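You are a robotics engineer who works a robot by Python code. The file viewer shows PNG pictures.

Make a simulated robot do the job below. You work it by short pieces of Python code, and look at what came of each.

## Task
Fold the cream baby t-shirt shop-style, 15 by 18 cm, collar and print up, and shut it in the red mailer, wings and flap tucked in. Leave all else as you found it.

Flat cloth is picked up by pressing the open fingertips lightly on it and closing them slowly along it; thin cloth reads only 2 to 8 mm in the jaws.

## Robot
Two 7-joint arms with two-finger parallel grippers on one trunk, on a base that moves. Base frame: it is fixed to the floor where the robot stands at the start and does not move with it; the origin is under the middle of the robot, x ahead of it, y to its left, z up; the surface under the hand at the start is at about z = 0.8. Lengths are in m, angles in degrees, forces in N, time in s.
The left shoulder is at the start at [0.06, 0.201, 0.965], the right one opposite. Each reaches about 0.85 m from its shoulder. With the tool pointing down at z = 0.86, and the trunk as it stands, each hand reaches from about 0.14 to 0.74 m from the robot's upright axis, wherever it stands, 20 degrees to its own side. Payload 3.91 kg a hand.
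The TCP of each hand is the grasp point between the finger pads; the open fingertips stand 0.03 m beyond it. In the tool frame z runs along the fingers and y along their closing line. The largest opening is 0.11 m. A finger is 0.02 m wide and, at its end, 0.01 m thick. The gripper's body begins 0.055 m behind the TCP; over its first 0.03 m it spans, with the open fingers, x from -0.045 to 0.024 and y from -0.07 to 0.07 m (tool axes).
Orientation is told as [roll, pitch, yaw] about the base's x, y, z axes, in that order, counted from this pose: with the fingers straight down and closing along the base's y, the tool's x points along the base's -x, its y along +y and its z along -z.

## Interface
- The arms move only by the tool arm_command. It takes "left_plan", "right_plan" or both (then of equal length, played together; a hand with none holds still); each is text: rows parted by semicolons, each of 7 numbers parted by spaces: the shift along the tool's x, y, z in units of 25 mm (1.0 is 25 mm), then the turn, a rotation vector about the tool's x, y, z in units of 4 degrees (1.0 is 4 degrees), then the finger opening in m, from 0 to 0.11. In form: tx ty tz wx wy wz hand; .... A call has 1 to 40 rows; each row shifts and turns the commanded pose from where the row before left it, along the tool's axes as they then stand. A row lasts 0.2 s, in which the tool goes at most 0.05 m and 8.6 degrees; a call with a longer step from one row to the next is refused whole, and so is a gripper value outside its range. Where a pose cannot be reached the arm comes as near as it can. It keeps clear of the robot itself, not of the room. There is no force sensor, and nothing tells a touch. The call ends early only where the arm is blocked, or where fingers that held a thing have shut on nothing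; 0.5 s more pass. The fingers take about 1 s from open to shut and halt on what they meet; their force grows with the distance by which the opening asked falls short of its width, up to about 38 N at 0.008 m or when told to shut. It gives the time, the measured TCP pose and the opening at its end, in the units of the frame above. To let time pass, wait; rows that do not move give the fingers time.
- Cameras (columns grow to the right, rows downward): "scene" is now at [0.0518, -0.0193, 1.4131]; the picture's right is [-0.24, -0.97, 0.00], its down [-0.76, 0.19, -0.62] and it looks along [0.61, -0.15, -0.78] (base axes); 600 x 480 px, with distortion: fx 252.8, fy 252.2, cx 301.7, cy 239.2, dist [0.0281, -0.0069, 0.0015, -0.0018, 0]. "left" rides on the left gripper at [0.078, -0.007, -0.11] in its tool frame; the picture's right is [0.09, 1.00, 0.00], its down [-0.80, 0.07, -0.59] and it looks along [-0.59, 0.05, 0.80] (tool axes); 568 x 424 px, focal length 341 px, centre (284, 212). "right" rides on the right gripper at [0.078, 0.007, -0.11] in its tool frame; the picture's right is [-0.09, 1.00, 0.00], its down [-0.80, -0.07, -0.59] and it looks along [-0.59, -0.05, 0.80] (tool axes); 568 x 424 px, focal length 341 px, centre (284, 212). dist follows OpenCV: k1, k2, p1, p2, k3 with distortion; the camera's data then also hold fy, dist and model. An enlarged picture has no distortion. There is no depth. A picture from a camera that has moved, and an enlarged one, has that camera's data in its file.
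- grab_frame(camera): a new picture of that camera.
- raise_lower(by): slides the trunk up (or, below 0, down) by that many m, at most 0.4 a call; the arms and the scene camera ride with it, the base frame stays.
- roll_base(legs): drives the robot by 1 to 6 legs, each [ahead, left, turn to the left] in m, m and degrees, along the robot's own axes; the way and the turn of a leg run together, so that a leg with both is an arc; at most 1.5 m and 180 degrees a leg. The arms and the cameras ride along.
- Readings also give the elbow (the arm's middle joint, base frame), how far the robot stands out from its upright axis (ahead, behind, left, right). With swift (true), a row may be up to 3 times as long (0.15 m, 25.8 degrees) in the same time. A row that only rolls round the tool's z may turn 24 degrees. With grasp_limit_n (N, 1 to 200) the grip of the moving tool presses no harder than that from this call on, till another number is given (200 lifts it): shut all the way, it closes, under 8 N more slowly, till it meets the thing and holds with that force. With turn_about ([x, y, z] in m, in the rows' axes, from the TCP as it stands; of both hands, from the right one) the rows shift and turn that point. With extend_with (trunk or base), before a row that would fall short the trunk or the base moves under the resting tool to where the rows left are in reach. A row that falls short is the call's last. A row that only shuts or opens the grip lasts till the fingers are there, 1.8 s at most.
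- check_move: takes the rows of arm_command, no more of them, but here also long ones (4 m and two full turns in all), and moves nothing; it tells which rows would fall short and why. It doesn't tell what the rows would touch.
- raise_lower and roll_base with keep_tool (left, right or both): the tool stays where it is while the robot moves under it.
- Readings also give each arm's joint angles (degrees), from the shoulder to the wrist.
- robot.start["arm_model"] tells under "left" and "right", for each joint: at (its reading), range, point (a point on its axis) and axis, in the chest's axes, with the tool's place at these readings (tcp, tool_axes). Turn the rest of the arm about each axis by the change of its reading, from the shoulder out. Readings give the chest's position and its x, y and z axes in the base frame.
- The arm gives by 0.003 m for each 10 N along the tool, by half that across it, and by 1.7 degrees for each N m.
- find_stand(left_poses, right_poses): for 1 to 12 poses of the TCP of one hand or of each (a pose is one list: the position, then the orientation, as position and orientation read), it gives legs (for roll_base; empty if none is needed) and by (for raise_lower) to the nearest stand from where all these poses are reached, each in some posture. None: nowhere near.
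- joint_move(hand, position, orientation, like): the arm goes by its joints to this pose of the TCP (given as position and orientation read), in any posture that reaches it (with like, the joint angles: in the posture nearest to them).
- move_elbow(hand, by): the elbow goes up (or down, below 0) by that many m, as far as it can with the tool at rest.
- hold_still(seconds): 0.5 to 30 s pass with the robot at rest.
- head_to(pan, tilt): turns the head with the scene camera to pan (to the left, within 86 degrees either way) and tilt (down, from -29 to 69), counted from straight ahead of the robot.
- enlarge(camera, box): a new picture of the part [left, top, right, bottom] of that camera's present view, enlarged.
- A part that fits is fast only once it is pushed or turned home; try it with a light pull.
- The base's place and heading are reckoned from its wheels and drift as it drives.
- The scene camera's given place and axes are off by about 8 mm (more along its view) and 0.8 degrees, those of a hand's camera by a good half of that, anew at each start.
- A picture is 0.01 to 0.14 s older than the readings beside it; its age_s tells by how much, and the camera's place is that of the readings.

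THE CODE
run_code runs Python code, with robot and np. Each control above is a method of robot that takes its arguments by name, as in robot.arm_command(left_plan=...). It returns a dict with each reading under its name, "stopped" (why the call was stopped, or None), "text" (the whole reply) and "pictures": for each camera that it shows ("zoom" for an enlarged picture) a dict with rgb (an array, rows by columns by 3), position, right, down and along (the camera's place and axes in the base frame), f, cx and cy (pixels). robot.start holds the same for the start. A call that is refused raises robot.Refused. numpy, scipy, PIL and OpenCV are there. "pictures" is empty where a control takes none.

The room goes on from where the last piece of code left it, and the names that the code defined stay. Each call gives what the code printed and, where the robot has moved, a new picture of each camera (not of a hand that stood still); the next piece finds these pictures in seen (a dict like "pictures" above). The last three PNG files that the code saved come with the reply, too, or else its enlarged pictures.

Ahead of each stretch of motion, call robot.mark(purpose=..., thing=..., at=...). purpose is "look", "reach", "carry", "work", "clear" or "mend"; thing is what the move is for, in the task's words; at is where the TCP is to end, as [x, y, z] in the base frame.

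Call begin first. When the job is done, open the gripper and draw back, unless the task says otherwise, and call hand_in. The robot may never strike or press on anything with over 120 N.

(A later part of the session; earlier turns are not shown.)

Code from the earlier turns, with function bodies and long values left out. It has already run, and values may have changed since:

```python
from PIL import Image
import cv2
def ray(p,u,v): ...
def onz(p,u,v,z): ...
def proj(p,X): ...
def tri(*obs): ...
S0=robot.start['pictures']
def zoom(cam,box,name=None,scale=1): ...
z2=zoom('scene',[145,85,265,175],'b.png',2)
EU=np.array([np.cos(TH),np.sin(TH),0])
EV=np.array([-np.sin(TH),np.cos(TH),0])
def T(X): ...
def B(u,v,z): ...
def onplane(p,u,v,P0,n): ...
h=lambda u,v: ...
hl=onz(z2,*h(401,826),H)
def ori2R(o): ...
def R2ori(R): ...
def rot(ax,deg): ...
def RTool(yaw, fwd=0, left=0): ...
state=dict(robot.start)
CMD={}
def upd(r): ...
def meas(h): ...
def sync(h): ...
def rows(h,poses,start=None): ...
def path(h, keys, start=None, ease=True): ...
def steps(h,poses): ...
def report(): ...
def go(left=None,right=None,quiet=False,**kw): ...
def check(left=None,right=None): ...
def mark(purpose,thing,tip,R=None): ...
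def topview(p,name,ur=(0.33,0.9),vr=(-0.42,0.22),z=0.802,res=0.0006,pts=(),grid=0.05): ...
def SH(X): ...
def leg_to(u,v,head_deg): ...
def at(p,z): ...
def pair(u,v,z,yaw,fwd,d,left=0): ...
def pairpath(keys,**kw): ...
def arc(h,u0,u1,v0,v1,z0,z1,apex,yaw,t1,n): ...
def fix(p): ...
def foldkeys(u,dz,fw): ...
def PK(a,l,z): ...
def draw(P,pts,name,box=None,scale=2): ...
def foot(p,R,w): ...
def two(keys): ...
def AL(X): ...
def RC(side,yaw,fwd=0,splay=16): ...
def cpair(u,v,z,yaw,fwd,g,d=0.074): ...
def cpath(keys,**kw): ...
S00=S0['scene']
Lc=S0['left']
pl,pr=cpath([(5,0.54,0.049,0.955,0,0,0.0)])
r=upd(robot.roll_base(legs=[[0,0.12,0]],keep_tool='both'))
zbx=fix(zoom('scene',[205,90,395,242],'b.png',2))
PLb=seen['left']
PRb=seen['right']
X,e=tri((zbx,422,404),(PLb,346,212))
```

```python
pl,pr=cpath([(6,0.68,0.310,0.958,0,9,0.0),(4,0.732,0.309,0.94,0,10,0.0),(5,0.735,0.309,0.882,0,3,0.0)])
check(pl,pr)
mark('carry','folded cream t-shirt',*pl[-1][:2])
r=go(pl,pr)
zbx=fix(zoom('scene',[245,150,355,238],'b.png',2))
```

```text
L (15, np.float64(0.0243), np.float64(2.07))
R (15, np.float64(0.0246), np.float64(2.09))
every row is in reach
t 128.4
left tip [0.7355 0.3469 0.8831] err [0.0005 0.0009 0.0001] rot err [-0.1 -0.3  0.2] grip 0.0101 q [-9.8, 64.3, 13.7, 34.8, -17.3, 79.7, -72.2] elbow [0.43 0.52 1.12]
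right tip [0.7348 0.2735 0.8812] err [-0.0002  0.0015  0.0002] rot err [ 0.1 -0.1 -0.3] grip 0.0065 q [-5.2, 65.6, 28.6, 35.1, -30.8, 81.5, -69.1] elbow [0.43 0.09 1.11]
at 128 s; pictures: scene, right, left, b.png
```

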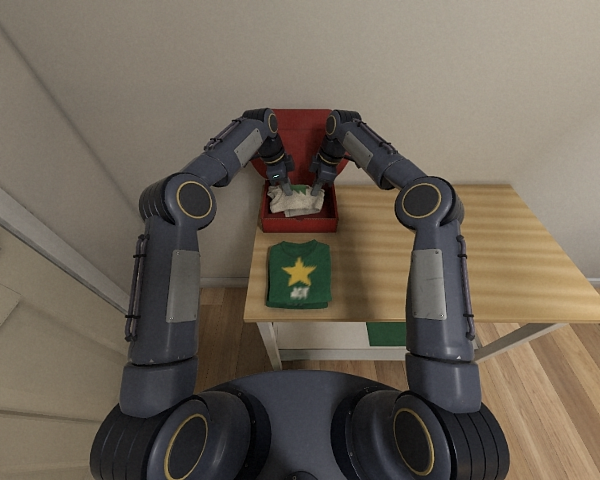

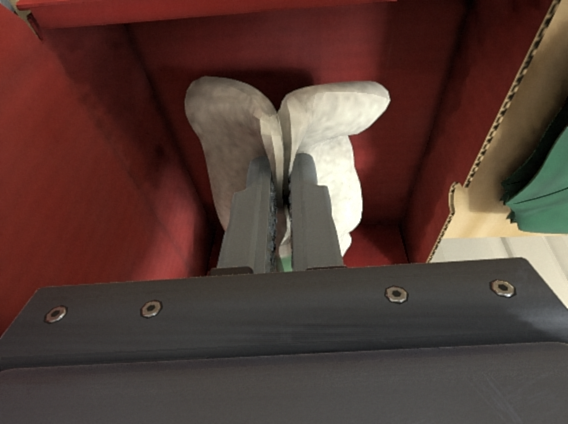

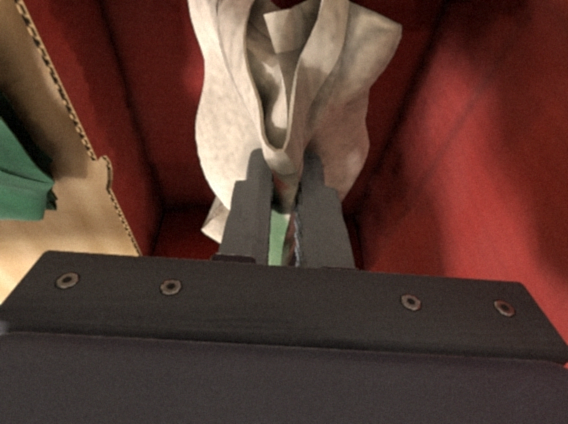

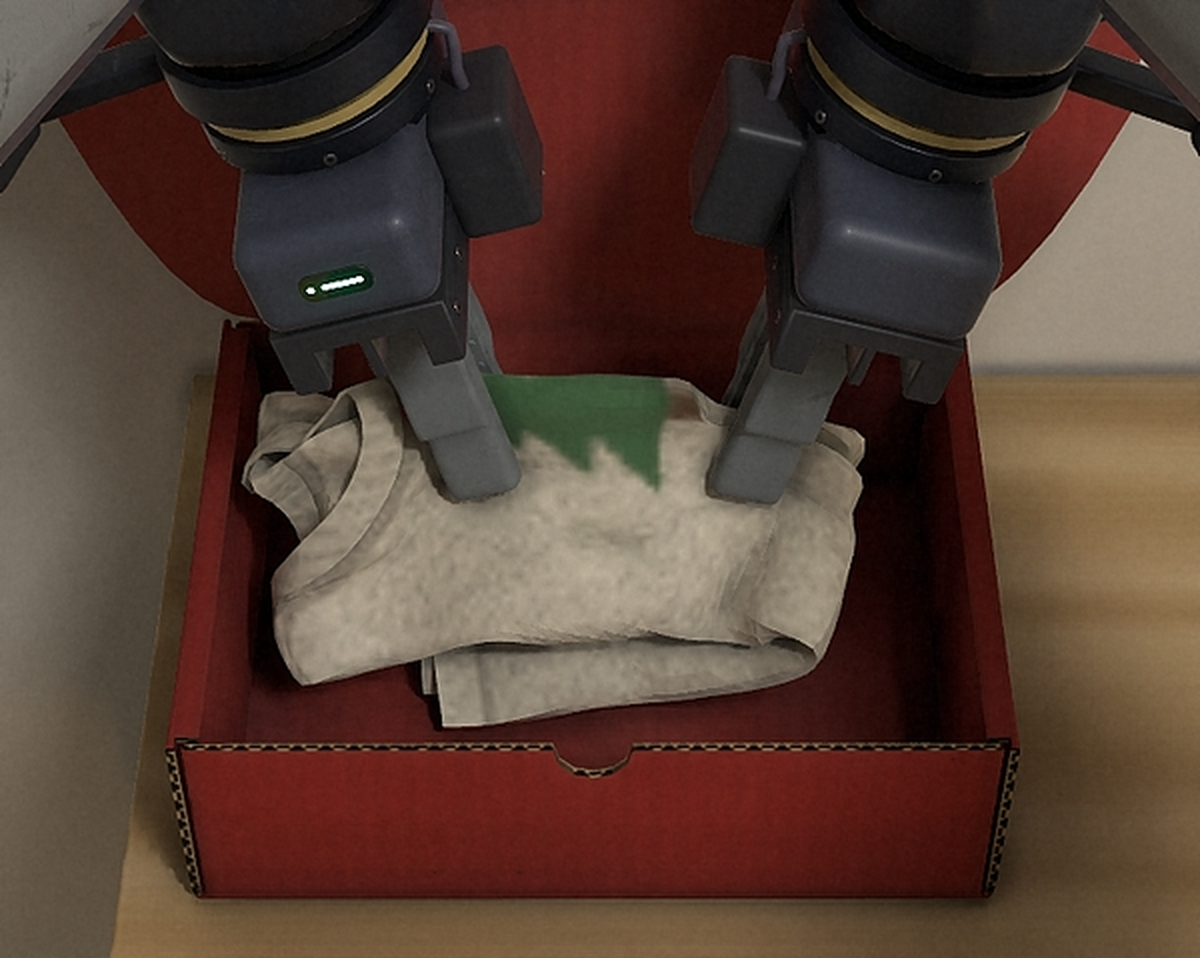

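```python
pl,pr=cpath([(9,0.734,0.298,0.8145,0,0,0.0)])
mark('carry','folded cream t-shirt',*pl[-1][:2])
r=go(pl,pr)
zbx=fix(zoom('scene',[245,160,355,248],'b.png',2))
```

```text
t 130.9
left tip [0.7344 0.3368 0.8206] err [0.0004 0.0018 0.0051] rot err [-0.3 -0.7  0.2] grip 0.0101 q [-8.6, 70.1, 13.4, 34.8, -17.0, 76.2, -72.5] elbow [0.44 0.51 1.09]
right tip [0.7344 0.263  0.816 ] err [0.0004 0.002  0.0025] rot err [0.3 0.1 0.1] grip 0.0065 q [-2.2, 70.9, 27.6, 35.2, -30.3, 78.8, -71.5] elbow [0.44 0.09 1.07]
at 131 s; pictures: scene, right, left, b.png
```

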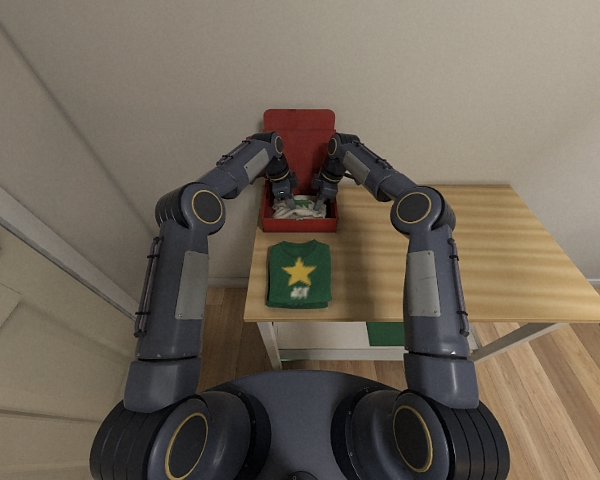

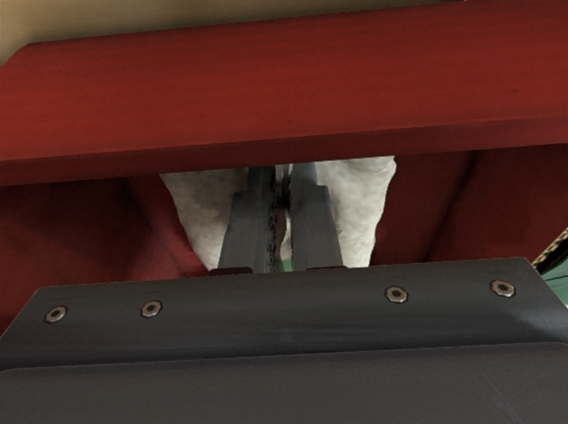

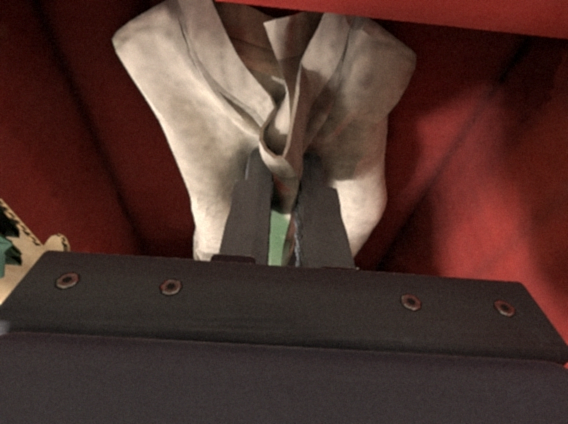

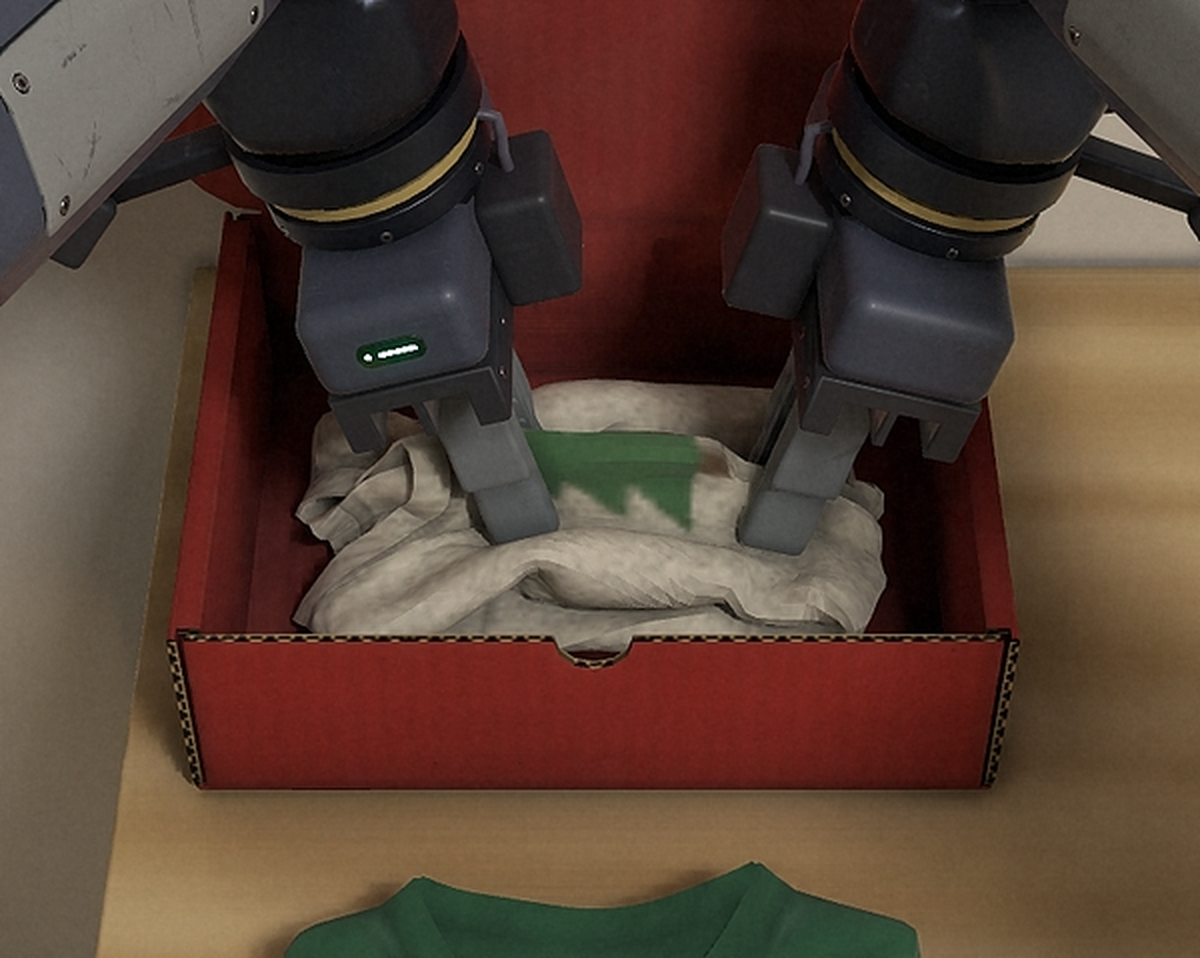

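```python
mark('work','folded cream t-shirt',CMD['left'][0],CMD['left'][1])
pl=path('left',[(2,CMD['left'][0]+[0,0,0.003],None,0.016),(8,CMD['left'][0]+[0,-0.002,0.0005],None,0.060)],ease=False)
pr=path('right',[(2,CMD['right'][0]+[0,0,0.0005],None,0.014),(8,CMD['right'][0]+[0,-0.002,-0.0005],None,0.060)],ease=False)
r=go(pl,pr,grasp_limit_n=200)
zbx=fix(zoom('scene',[245,160,355,248],'b.png',2))
```

```text
t 133.5
left tip [0.7338 0.3339 0.8167] err [-0.0002  0.0009  0.0007] rot err [-0.2 -0.   0.3] grip 0.0596 q [-8.9, 70.9, 13.4, 34.0, -16.9, 76.8, -72.1] elbow [0.44 0.51 1.09]
right tip [0.7343 0.2604 0.8148] err [0.0003 0.0014 0.0018] rot err [ 0.2  0.1 -0.1] grip 0.0596 q [-1.9, 70.5, 27.5, 36.0, -30.3, 78.4, -71.3] elbow [0.44 0.08 1.08]
at 134 s; pictures: scene, right, left, b.png
```

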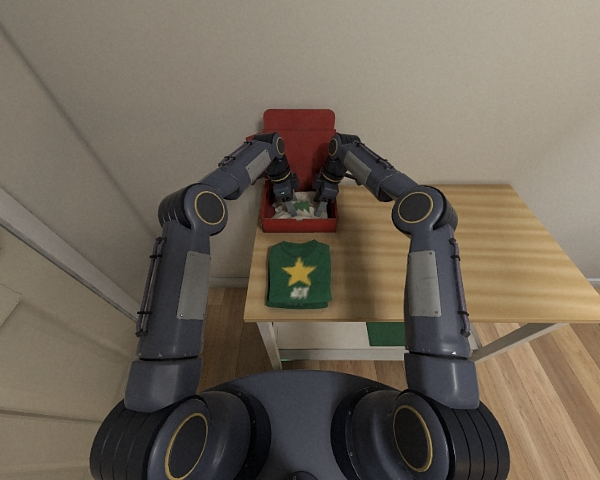

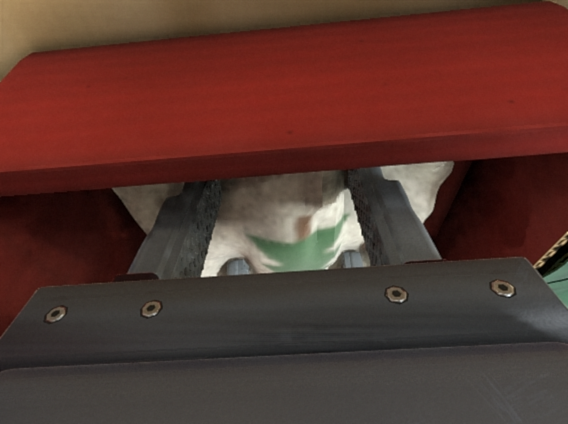

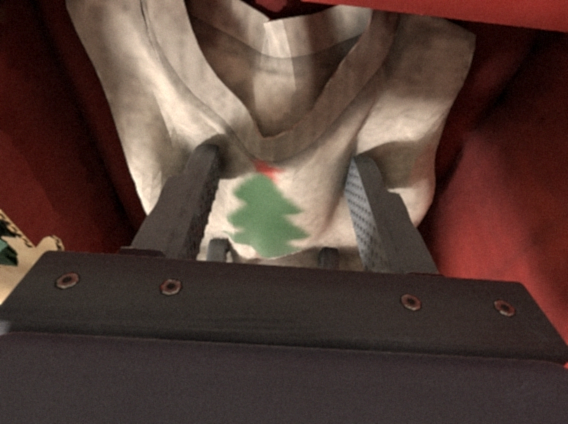

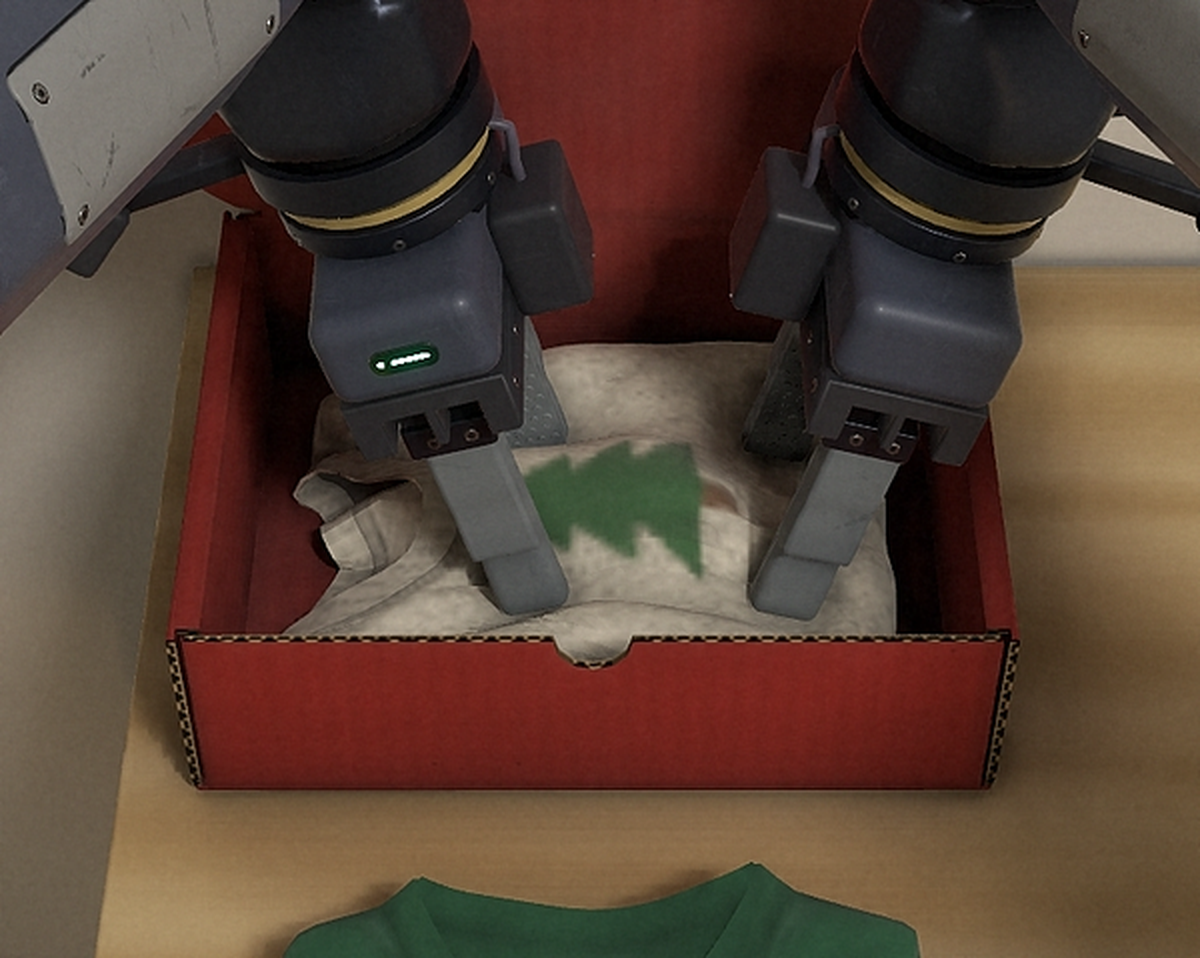

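```python
pl=path('left',[(4,CMD['left'][0]+[0,0,-0.0012],None,0.076)],ease=False)
pr=path('right',[(4,CMD['right'][0]+[0,0,-0.0006],None,0.076)],ease=False)
r=go(pl,pr)
zbx=fix(zoom('scene',[245,160,355,248],'a.png',2))
mark('clear','folded cream t-shirt',[0.725,0.375,0.905],CMD['left'][1])
pl=path('left',[(3,CMD['left'][0]+[0,0.004,0.03],None,0.076),(5,[0.725,0.375,0.905],RC('left',0,5,12),0.076)])
pr=path('right',[(3,CMD['right'][0]+[0,-0.004,0.03],None,0.076),(5,[0.725,0.235,0.905],RC('right',0,5,12),0.076)])
r=go(pl,pr)
zbx=fix(zoom('scene',[245,160,355,248],'b.png',2))
```

```text
t 140.3
left tip [0.7335 0.3336 0.8158] err [-0.0005  0.0006  0.001 ] rot err [-0.2  0.1 -0. ] grip 0.0757 q [-8.8, 71.1, 13.4, 33.8, -16.9, 77.0, -72.4] elbow [0.44 0.51 1.08]
right tip [0.7345 0.2599 0.8146] err [0.0005 0.0009 0.0022] rot err [ 0.1 -0.  -0.3] grip 0.076 q [-1.9, 70.4, 27.4, 36.1, -30.3, 78.3, -71.1] elbow [0.44 0.08 1.08]
t 142.5
left tip [0.7248 0.376  0.9047] err [-0.0002  0.001  -0.0003] rot err [-0.   0.1 -0.1] grip 0.0759 q [-9.8, 58.2, 11.7, 41.3, -19.3, 78.9, -72.0] elbow [0.41 0.53 1.15]
right tip [0.7253 0.2367 0.905 ] err [ 0.0003  0.0017 -0.    ] rot err [ 0.  -0.1 -0.2] grip 0.0765 q [-3.0, 59.2, 28.6, 42.0, -33.9, 81.1, -68.4] elbow [0.41 0.07 1.13]
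at 142 s; pictures: scene, right, left, a.png, b.png
```

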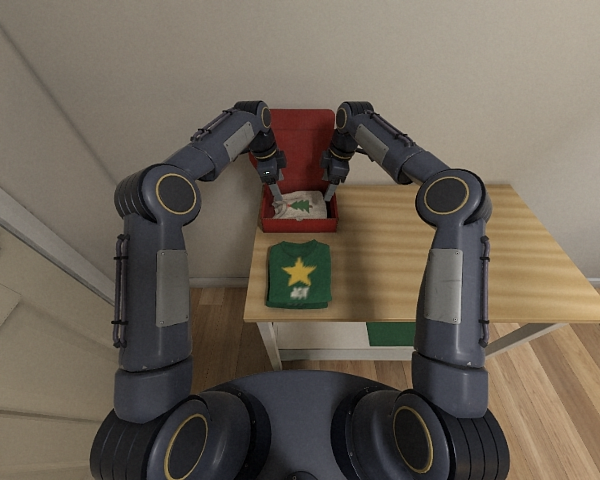

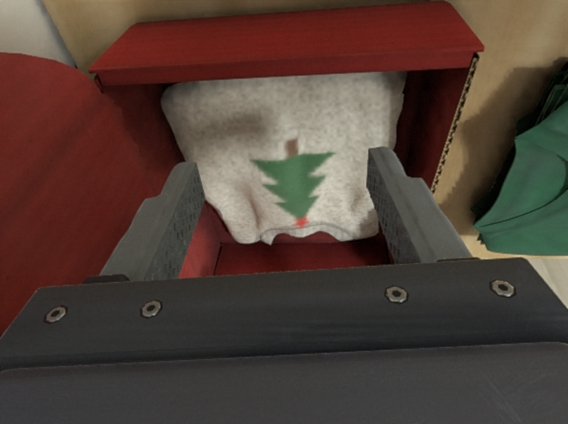

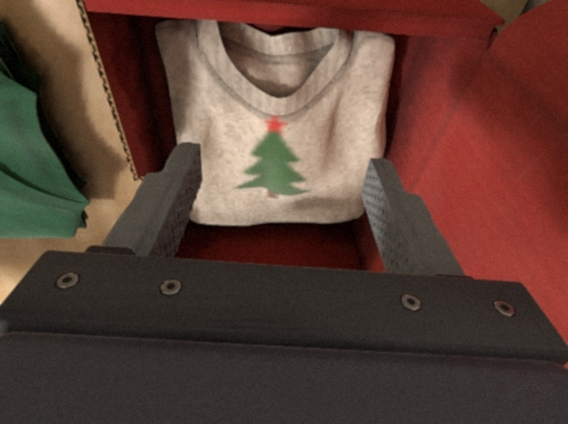

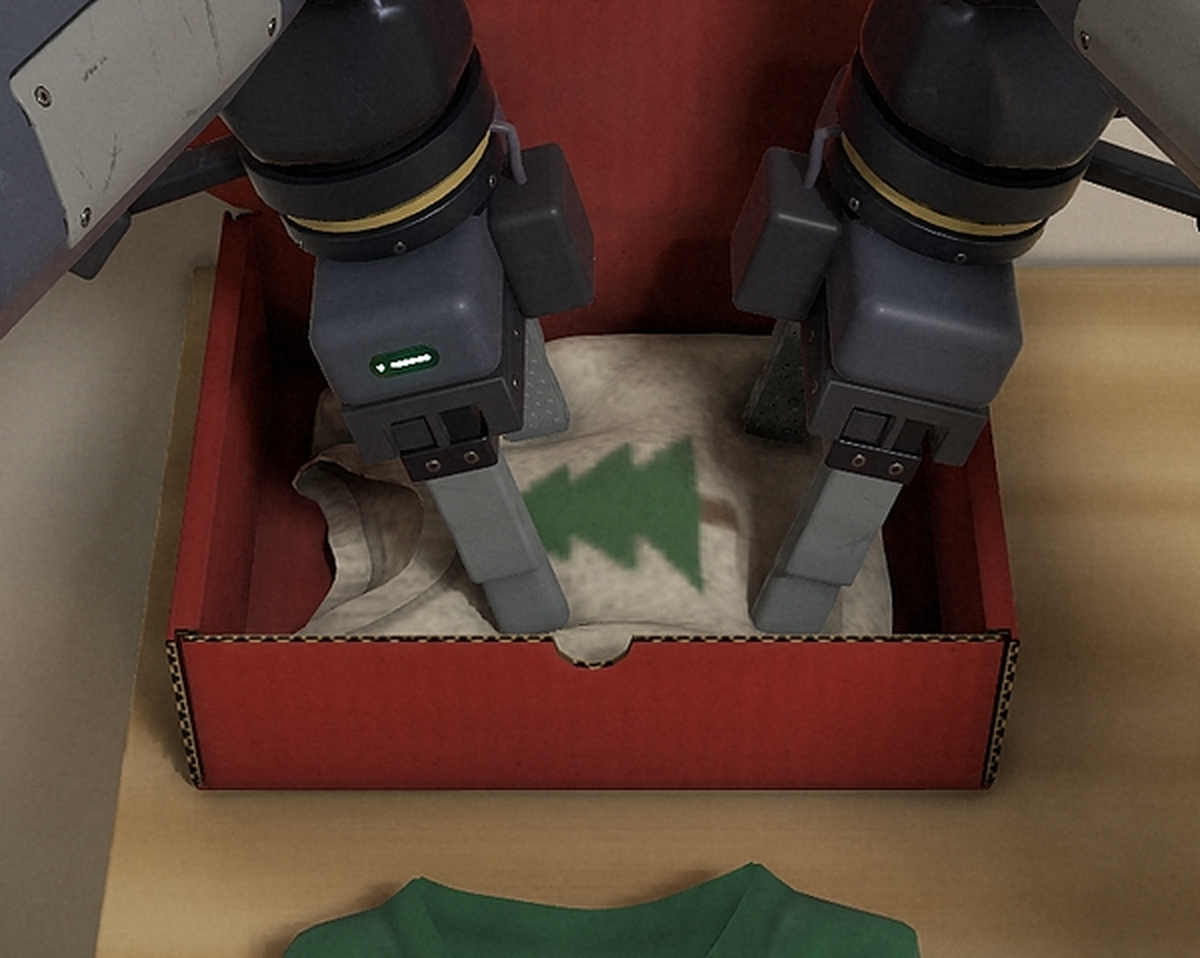

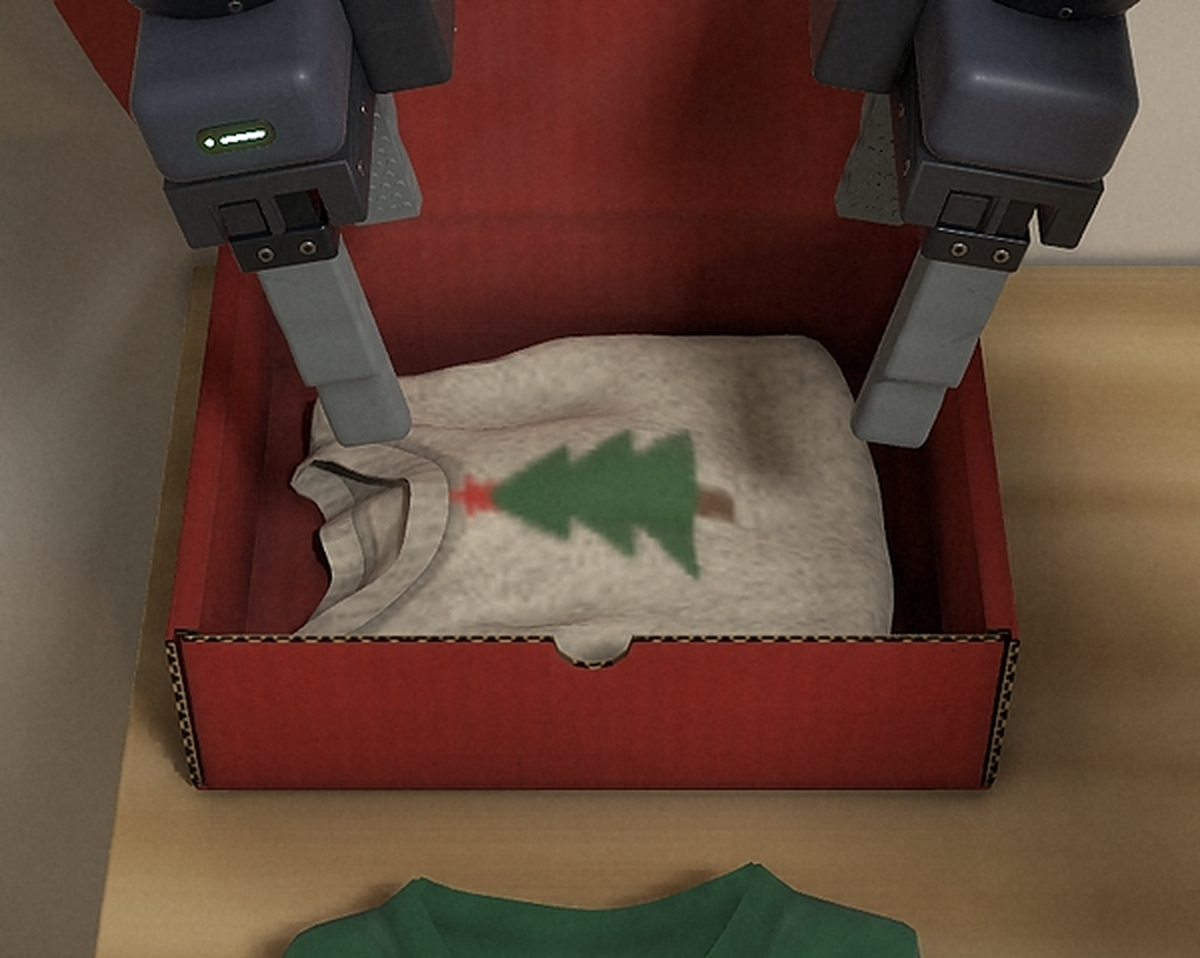

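```python
PLc=seen['left'];PRc=seen['right']
zl=zoom('left',[110,0,450,254],'a.png',2)
zr=zoom('right',[120,30,460,284],'b.png',2)
i1=topview(PLc,'t1.png',ur=(0.62,0.84),vr=(0.19,0.45),res=0.0004,z=0.818,grid=0.02)
i2=topview(PRc,'t1.png',ur=(0.62,0.84),vr=(0.19,0.45),res=0.0004,z=0.818,grid=0.02)
import os; os.remove('t1.png')
Image.fromarray(np.hstack([i1,i2])).save('c.png')
```

```text
at 142 s; pictures: a.png, b.png, c.png
```

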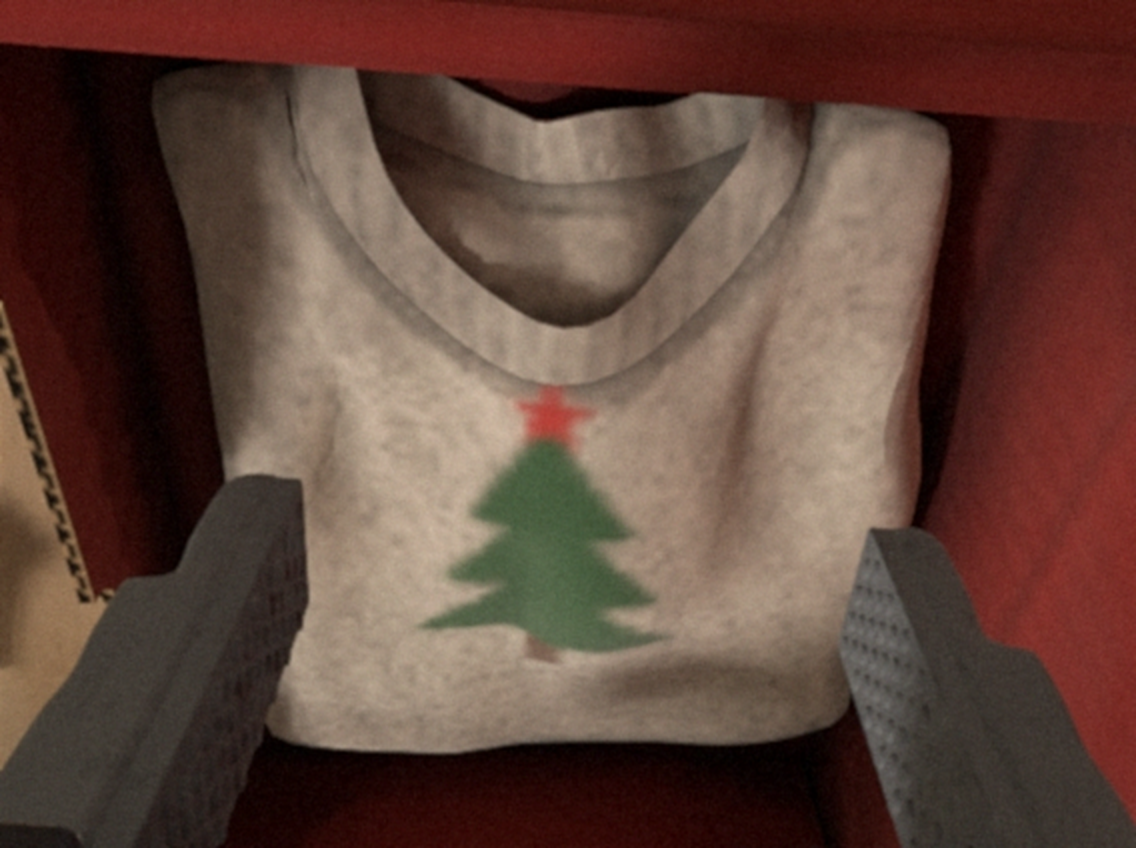

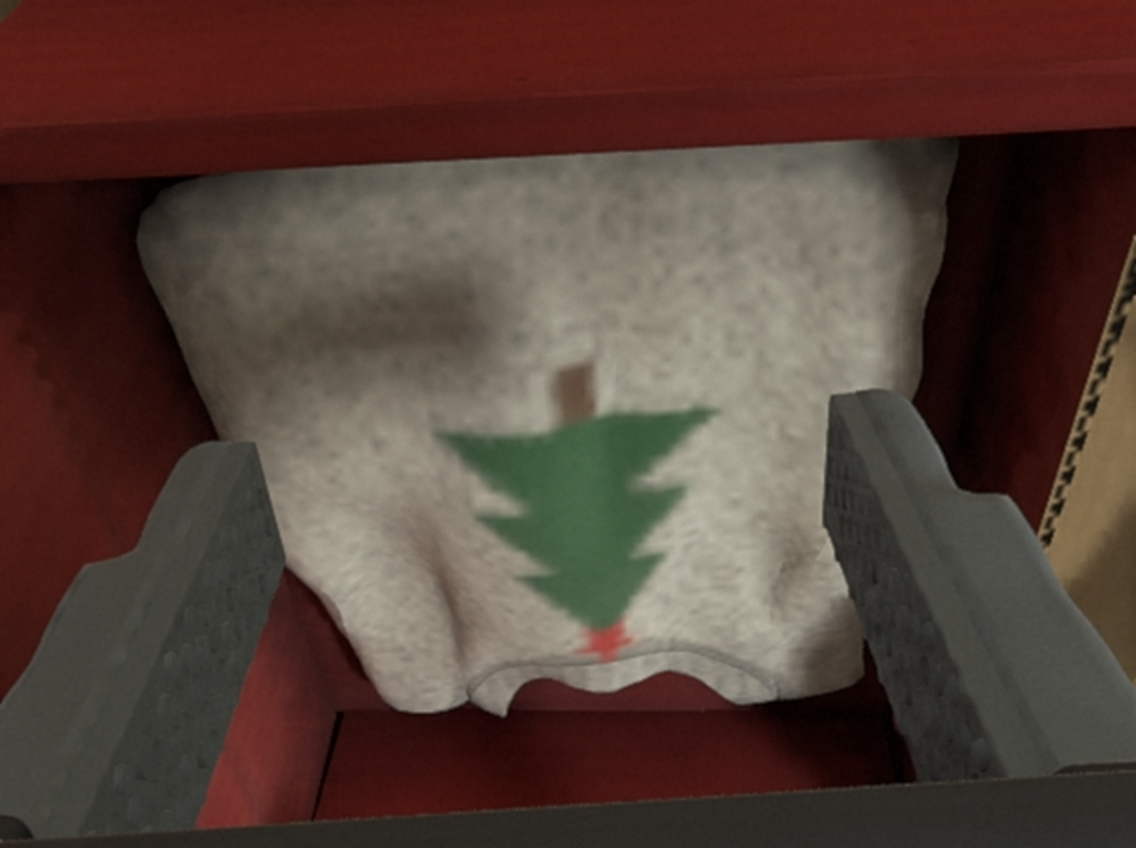

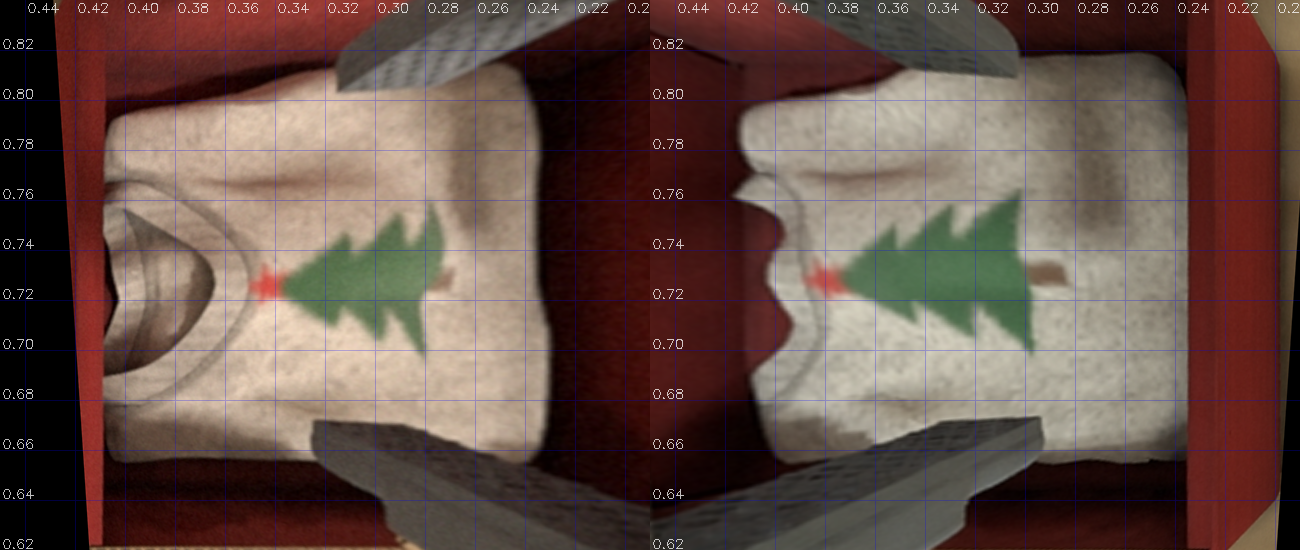

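```python
for n,o in dict(star=[(zbx,475,495),(zl,553,415),(zr,605,640)],trunk=[(zbx,715,505),(zl,542,650),(zr,573,390)],treeN=[(zbx,698,578),(zl,420,627),(zr,720,410)],treeF=[(zbx,690,430),(zl,670,637),(zr,432,433)],
  t2N=[(zbx,633,558),(zl,447,577),(zr,688,487)],t2F=[(zbx,630,430),(zl,660,604),(zr,473,516)],neckF=[(zbx,291,485),(zr,505,716)],back=[(zbx,320,535),(zl,545,122)],shN=[(zl,155,85),(zr,862,675)],shF=[(zl,947,135),(zr,400,712)],foldF=[(zbx,820,342),(zr,140,215),(zl,845,720)]).items():
    X,e=tri(*[(p,u/2,v/2) for p,u,v in o]);print(n,T(X),e)
for z in (0.812,0.82,0.83): print(z,'farR',T(onz(zr,100,200,z)),'farS',T(onz(zbx,350,168,z)),'nearL',T(onz(zl,105,200,z)),'nearR',T(onz(zr,462,170,z)),'foldL',T(onz(zl,230,377,z)),'foldS',T(onz(zbx,446,300,z)))
```

```text
star [0.7249 0.3547 0.8363] [0.0019, 0.0008, 0.0018]
trunk [0.7281 0.2816 0.8279] [0.0014, 0.001, 0.0016]
treeN [0.6976 0.288  0.8273] [0.002, 0.001, 0.0016]
treeF [0.759  0.2891 0.8309] [0.002, 0.0016, 0.0025]
t2N [0.7041 0.3073 0.8303] [0.0021, 0.0007, 0.0019]
t2F [0.7521 0.3076 0.8382] [0.0021, 0.0006, 0.0022]
neckF [0.7578 0.415  0.8142] [0.0048, 0.0048]
back [0.7215 0.4021 0.8207] [0.0012, 0.0012]
shN [0.6543 0.402  0.8126] [0.001, 0.001]
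shF [0.7906 0.4063 0.8236] [0.0005, 0.0005]
foldF [0.8162 0.2438 0.8166] [0.0008, 0.0007, 0.0006]
0.812 farR [0.8212 0.2954 0.812 ] farS [0.8245 0.2821 0.812 ] nearL [0.6548 0.34   0.812 ] nearR [0.6537 0.2846 0.812 ] foldL [0.7076 0.2225 0.812 ] foldS [0.7024 0.2266 0.812 ]
0.82 farR [0.8169 0.2892 0.82  ] farS [0.8151 0.2825 0.82  ] nearL [0.6567 0.3454 0.82  ] nearR [0.6557 0.2788 0.82  ] foldL [0.7076 0.2324 0.82  ] foldS [0.6946 0.2277 0.82  ]
0.83 farR [0.8115 0.2814 0.83  ] farS [0.8033 0.283  0.83  ] nearL [0.6592 0.3522 0.83  ] nearR [0.6582 0.2715 0.83  ] foldL [0.7075 0.2447 0.83  ] foldS [0.6849 0.2292 0.83  ]
at 142 s; pictures: none, as the robot has not moved
```

```python
g=z2['rgb'].astype(float); m=((g[...,0]-g[...,1])>28).astype(np.uint8)
cs,_=cv2.findContours(m,cv2.RETR_EXTERNAL,cv2.CHAIN_APPROX_NONE); c=max(cs,key=len); c=cv2.approxPolyDP(c,0.8,True)[:,0]
for u,v in c:
    X=T(onplane(z2,u,v,hl,EU))
    if X[2]>0.86: print((u,v),'r %.4f  lat %.4f'%(X[2]-0.8643,X[1]-0.3225))
robot.mark(purpose='reach',thing='wings of the red mailer',at=[round(float(x),3) for x in B(0.722,0.382,1.075)])
r=upd(robot.raise_lower(by=0.14));print(r['stopped'])
for h_ in('left','right'): sync(h_)
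report(); print(T(state['chest position']))
zbx=fix(zoom('scene',[225,130,375,260],'b.png',2))
```

```text
(np.int32(81), np.int32(72)) r 0.2299  lat 0.0941
(np.int32(77), np.int32(87)) r 0.2217  lat 0.1000
(np.int32(82), np.int32(106)) r 0.2111  lat 0.1016
(np.int32(104), np.int32(157)) r 0.1815  lat 0.1010
(np.int32(99), np.int32(158)) r 0.1808  lat 0.1043
(np.int32(97), np.int32(161)) r 0.1790  lat 0.1063
(np.int32(100), np.int32(168)) r 0.1748  lat 0.1062
(np.int32(100), np.int32(172)) r 0.1723  lat 0.1072
(np.int32(70), np.int32(185)) r 0.1641  lat 0.1293
(np.int32(53), np.int32(191)) r 0.1602  lat 0.1416
(np.int32(48), np.int32(194)) r 0.1583  lat 0.1456
(np.int32(33), np.int32(199)) r 0.1550  lat 0.1565
(np.int32(29), np.int32(202)) r 0.1530  lat 0.1599
(np.int32(29), np.int32(204)) r 0.1518  lat 0.1605
(np.int32(50), np.int32(247)) r 0.1237  lat 0.1599
(np.int32(50), np.int32(249)) r 0.1223  lat 0.1605
(np.int32(77), np.int32(305)) r 0.0833  lat 0.1601
(np.int32(77), np.int32(307)) r 0.0818  lat 0.1607
(np.int32(84), np.int32(318)) r 0.0738  lat 0.1594
(np.int32(109), np.int32(346)) r 0.0529  lat 0.1512
(np.int32(137), np.int32(374)) r 0.0313  lat 0.1405
(np.int32(153), np.int32(388)) r 0.0202  lat 0.1336
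(np.int32(173), np.int32(402)) r 0.0089  lat 0.1236
(np.int32(188), np.int32(409)) r 0.0032  lat 0.1150
(np.int32(192), np.int32(409)) r 0.0033  lat 0.1121
(np.int32(196), np.int32(411)) r 0.0016  lat 0.1098
(np.int32(191), np.int32(414)) r -0.0010  lat 0.1144
(np.int32(189), np.int32(414)) r -0.0010  lat 0.1158
(np.int32(187), np.int32(411)) r 0.0015  lat 0.1163
(np.int32(185), np.int32(412)) r 0.0007  lat 0.1181
(np.int32(184), np.int32(416)) r -0.0027  lat 0.1201
(np.int32(514), np.int32(418)) r -0.0004  lat -0.1177
(np.int32(512), np.int32(416)) r 0.0013  lat -0.1166
(np.int32(507), np.int32(420)) r -0.0022  lat -0.1124
(np.int32(505), np.int32(417)) r 0.0003  lat -0.1114
(np.int32(498), np.int32(417)) r 0.0003  lat -0.1064
(np.int32(497), np.int32(416)) r 0.0011  lat -0.1058
(np.int32(506), np.int32(414)) r 0.0029  lat -0.1126
(np.int32(516), np.int32(408)) r 0.0080  lat -0.1205
(np.int32(530), np.int32(391)) r 0.0221  lat -0.1327
(np.int32(536), np.int32(378)) r 0.0325  lat -0.1384
(np.int32(538), np.int32(376)) r 0.0342  lat -0.1401
(np.int32(543), np.int32(363)) r 0.0444  lat -0.1450
(np.int32(543), np.int32(360)) r 0.0467  lat -0.1454
(np.int32(547), np.int32(352)) r 0.0529  lat -0.1490
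(np.int32(555), np.int32(323)) r 0.0748  lat -0.1575
(np.int32(555), np.int32(313)) r 0.0821  lat -0.1585
(np.int32(552), np.int32(300)) r 0.0914  lat -0.1579
(np.int32(552), np.int32(293)) r 0.0964  lat -0.1586
(np.int32(551), np.int32(292)) r 0.0971  lat -0.1580
(np.int32(551), np.int32(286)) r 0.1013  lat -0.1586
(np.int32(549), np.int32(279)) r 0.1062  lat -0.1580
(np.int32(549), np.int32(273)) r 0.1103  lat -0.1586
(np.int32(548), np.int32(272)) r 0.1110  lat -0.1580
(np.int32(548), np.int32(266)) r 0.1151  lat -0.1586
(np.int32(546), np.int32(259)) r 0.1198  lat -0.1580
(np.int32(546), np.int32(253)) r 0.1239  lat -0.1586
(np.int32(544), np.int32(246)) r 0.1285  lat -0.1580
(np.int32(544), np.int32(239)) r 0.1332  lat -0.1587
(np.int32(542), np.int32(233)) r 0.1371  lat -0.1580
(np.int32(542), np.int32(226)) r 0.1416  lat -0.1587
(np.int32(541), np.int32(225)) r 0.1423  lat -0.1582
(np.int32(539), np.int32(209)) r 0.1525  lat -0.1584
(np.int32(450), np.int32(178)) r 0.1712  lat -0.1069
(np.int32(447), np.int32(174)) r 0.1736  lat -0.1056
(np.int32(446), np.int32(166)) r 0.1784  lat -0.1060
(np.int32(443), np.int32(163)) r 0.1802  lat -0.1045
(np.int32(436), np.int32(163)) r 0.1802  lat -0.1003
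(np.int32(435), np.int32(162)) r 0.1808  lat -0.0998
(np.int32(422), np.int32(101)) r 0.2160  lat -0.0997
(np.int32(419), np.int32(96)) r 0.2188  lat -0.0986
(np.int32(418), np.int32(91)) r 0.2215  lat -0.0986
(np.int32(405), np.int32(76)) r 0.2296  lat -0.0929
(np.int32(391), np.int32(68)) r 0.2339  lat -0.0859
(np.int32(378), np.int32(65)) r 0.2354  lat -0.0788
(np.int32(278), np.int32(64)) r 0.2354  lat -0.0215
(np.int32(277), np.int32(63)) r 0.2359  lat -0.0211
(np.int32(275), np.int32(64)) r 0.2354  lat -0.0198
(np.int32(251), np.int32(63)) r 0.2358  lat -0.0062
(np.int32(250), np.int32(64)) r 0.2352  lat -0.0054
(np.int32(249), np.int32(63)) r 0.2358  lat -0.0050
(np.int32(129), np.int32(62)) r 0.2356  lat 0.0640
(np.int32(128), np.int32(61)) r 0.2361  lat 0.0643
(np.int32(127), np.int32(62)) r 0.2356  lat 0.0651
(np.int32(122), np.int32(61)) r 0.2361  lat 0.0678
(np.int32(118), np.int32(62)) r 0.2356  lat 0.0703
(np.int32(113), np.int32(61)) r 0.2361  lat 0.0730
(np.int32(111), np.int32(62)) r 0.2355  lat 0.0744
(np.int32(110), np.int32(61)) r 0.2360  lat 0.0747
(np.int32(97), np.int32(62)) r 0.2354  lat 0.0825
(np.int32(88), np.int32(65)) r 0.2338  lat 0.0884
None
left tip [0.7252 0.3757 1.0432] err [0. 0. 0.] rot err [0. 0. 0.] grip 0.0759 q [-9.7, 58.3, 12.0, 41.5, -19.6, 78.8, -71.9] elbow [0.41 0.53 1.29]
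right tip [0.7254 0.2364 1.0433] err [0. 0. 0.] rot err [0. 0. 0.] grip 0.0765 q [-3.0, 59.1, 28.4, 42.3, -33.8, 81.0, -68.3] elbow [0.41 0.07 1.27]
[0.0679 0.3154 1.1045]
at 145 s; pictures: scene, right, left, b.png
```

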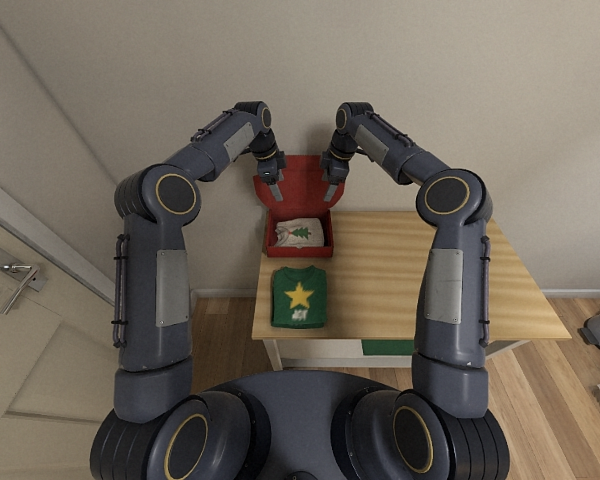

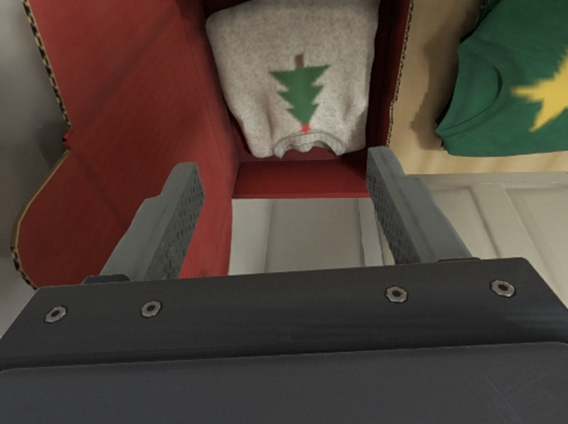

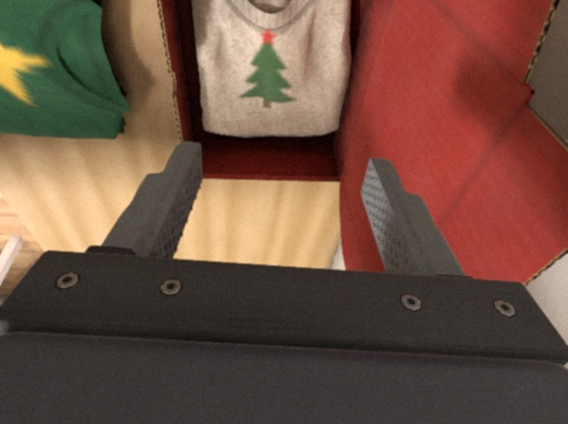

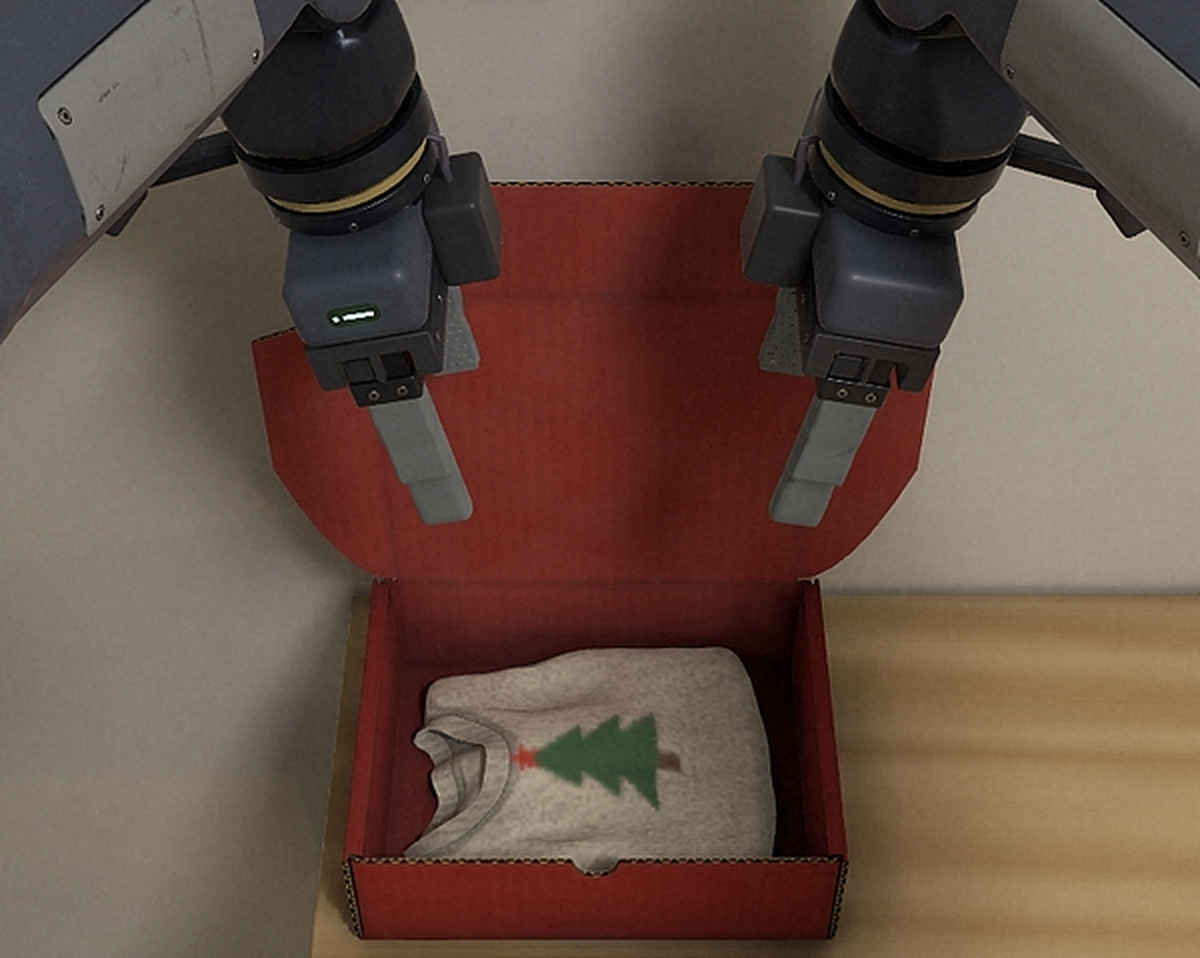

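```python
from scipy.optimize import least_squares
PLd=seen['left'];PRd=seen['right']
BX=dict(u=0.8235,v=0.321,z=0.8643,yaw=0.0)
WING=[(0.0016,0.003),(0.003,0.008),(0.0085,0.016),(0.021,0.027),(0.032,0.0335),(0.053,0.044),(0.078,0.0535),(0.153,0.0535),(0.172,0.0)]
FLAP=[(0,0.1005),(0.035,0.1005),(0.049,0.0935),(0.0555,0.08)]
HW=0.106;LL=0.18
def bxf(p,b=None):
    b=b or BX; return np.array([b['u'],b['v'],b['z']])+rot([0,0,1],b['yaw'])@np.array(p,float)
def lidaxes(al): a=np.radians(al); return np.array([-np.cos(a),0,np.sin(a)]),np.array([-np.sin(a),0,-np.cos(a)])  # along lid, inner normal
def lidpt(al,r,lat,n=0,b=None): e,nn=lidaxes(al); return bxf(e*r+nn*n+[0,lat,0],b)
def wingpt(al,ph,s,r,w,b=None): p=np.radians(ph); return lidpt(al,r,s*(HW+w*np.cos(p)),w*np.sin(p),b)
def flappt(al,ps,d,lat,b=None): p=np.radians(ps); return lidpt(al,LL+d*np.cos(p),lat,d*np.sin(p),b)
def model(al,pL,pR,ps,b=None):
    M=[[bxf(p,b) for p in[(0.002,0.118,0),(-0.185,0.118,0),(-0.185,-0.118,0),(0.002,-0.118,0)]],[bxf(p,b) for p in[(0,0.109,0),(-0.182,0.109,0),(-0.182,-0.109,0),(0,-0.109,0)]],
       [bxf(p,b) for p in[(-0.185,0.118,0),(-0.185,0.117,-0.064),(-0.185,-0.117,-0.064),(-0.185,-0.118,0)]],
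       [lidpt(al,r,l,0,b) for r,l in[(0,HW),(LL,HW),(LL,-HW),(0,-HW)]]]
    for s,ph in((1,pL),(-1,pR)): M.append([wingpt(al,ph,s,r,w,b) for r,w in WING])
    M.append([flappt(al,ps,d,l,b) for d,l in FLAP]+[flappt(al,ps,d,-l,b) for d,l in FLAP[::-1]])
    return M
for n,o in dict(wLc=[(zbx,126,170.5),(z2,30,201.5)]).items(): X,e=tri(*[(fix(p) if p is z2 else p,u,v) for p,u,v in o]);print(n,T(X),e)
print('lidL corner',T(onplane(PRd,66,140,B(0,0.427,0),EV)),'lidR corner',T(onplane(PLd,533,93,B(0,0.215,0),EV)))
for n,(u,v) in dict(FL=(343,857),FR=(848,857),BL=(374,579),BR=(819,581)).items(): print(n,T(onz(zbx,u/2,v/2,0.8643)))
M=model(90,0,0,0)
draw(zbx,M,'a.png');draw(PLd,M,'b.png');draw(PRd,M,'c.png')
for al in(80,75,70,65,60):
    worst=1
    for ph in np.arange(0,91,3):
        P=np.array(WING[:7]);rr=np.linspace(0.0016,0.078,80);ww=np.interp(rr,P[:,0],P[:,1])
        lat=ww*np.cos(np.radians(ph));hh=rr*np.sin(np.radians(al))-ww*np.sin(np.radians(ph))*np.cos(np.radians(al))
        k=(lat>0.002)&(lat<0.0125)
        if k.any(): worst=min(worst,hh[k].min())
    print(al,round(worst,4))
```

```text
wLc [0.8143 0.4737 1.0228] [0.001, 0.001]
lidL corner [1.1084 0.427  0.7471] lidR corner [1.1972 0.215  0.6474]
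FL [0.6402 0.4348 0.8643]
FR [0.639  0.2005 0.8643]
BL [0.8235 0.4341 0.8643]
BR [0.8208 0.2003 0.8643]
80 0.0012
75 0.0009
70 0.0004
65 -0.0004
60 -0.0012
at 145 s; pictures: a.png, b.png, c.png
```

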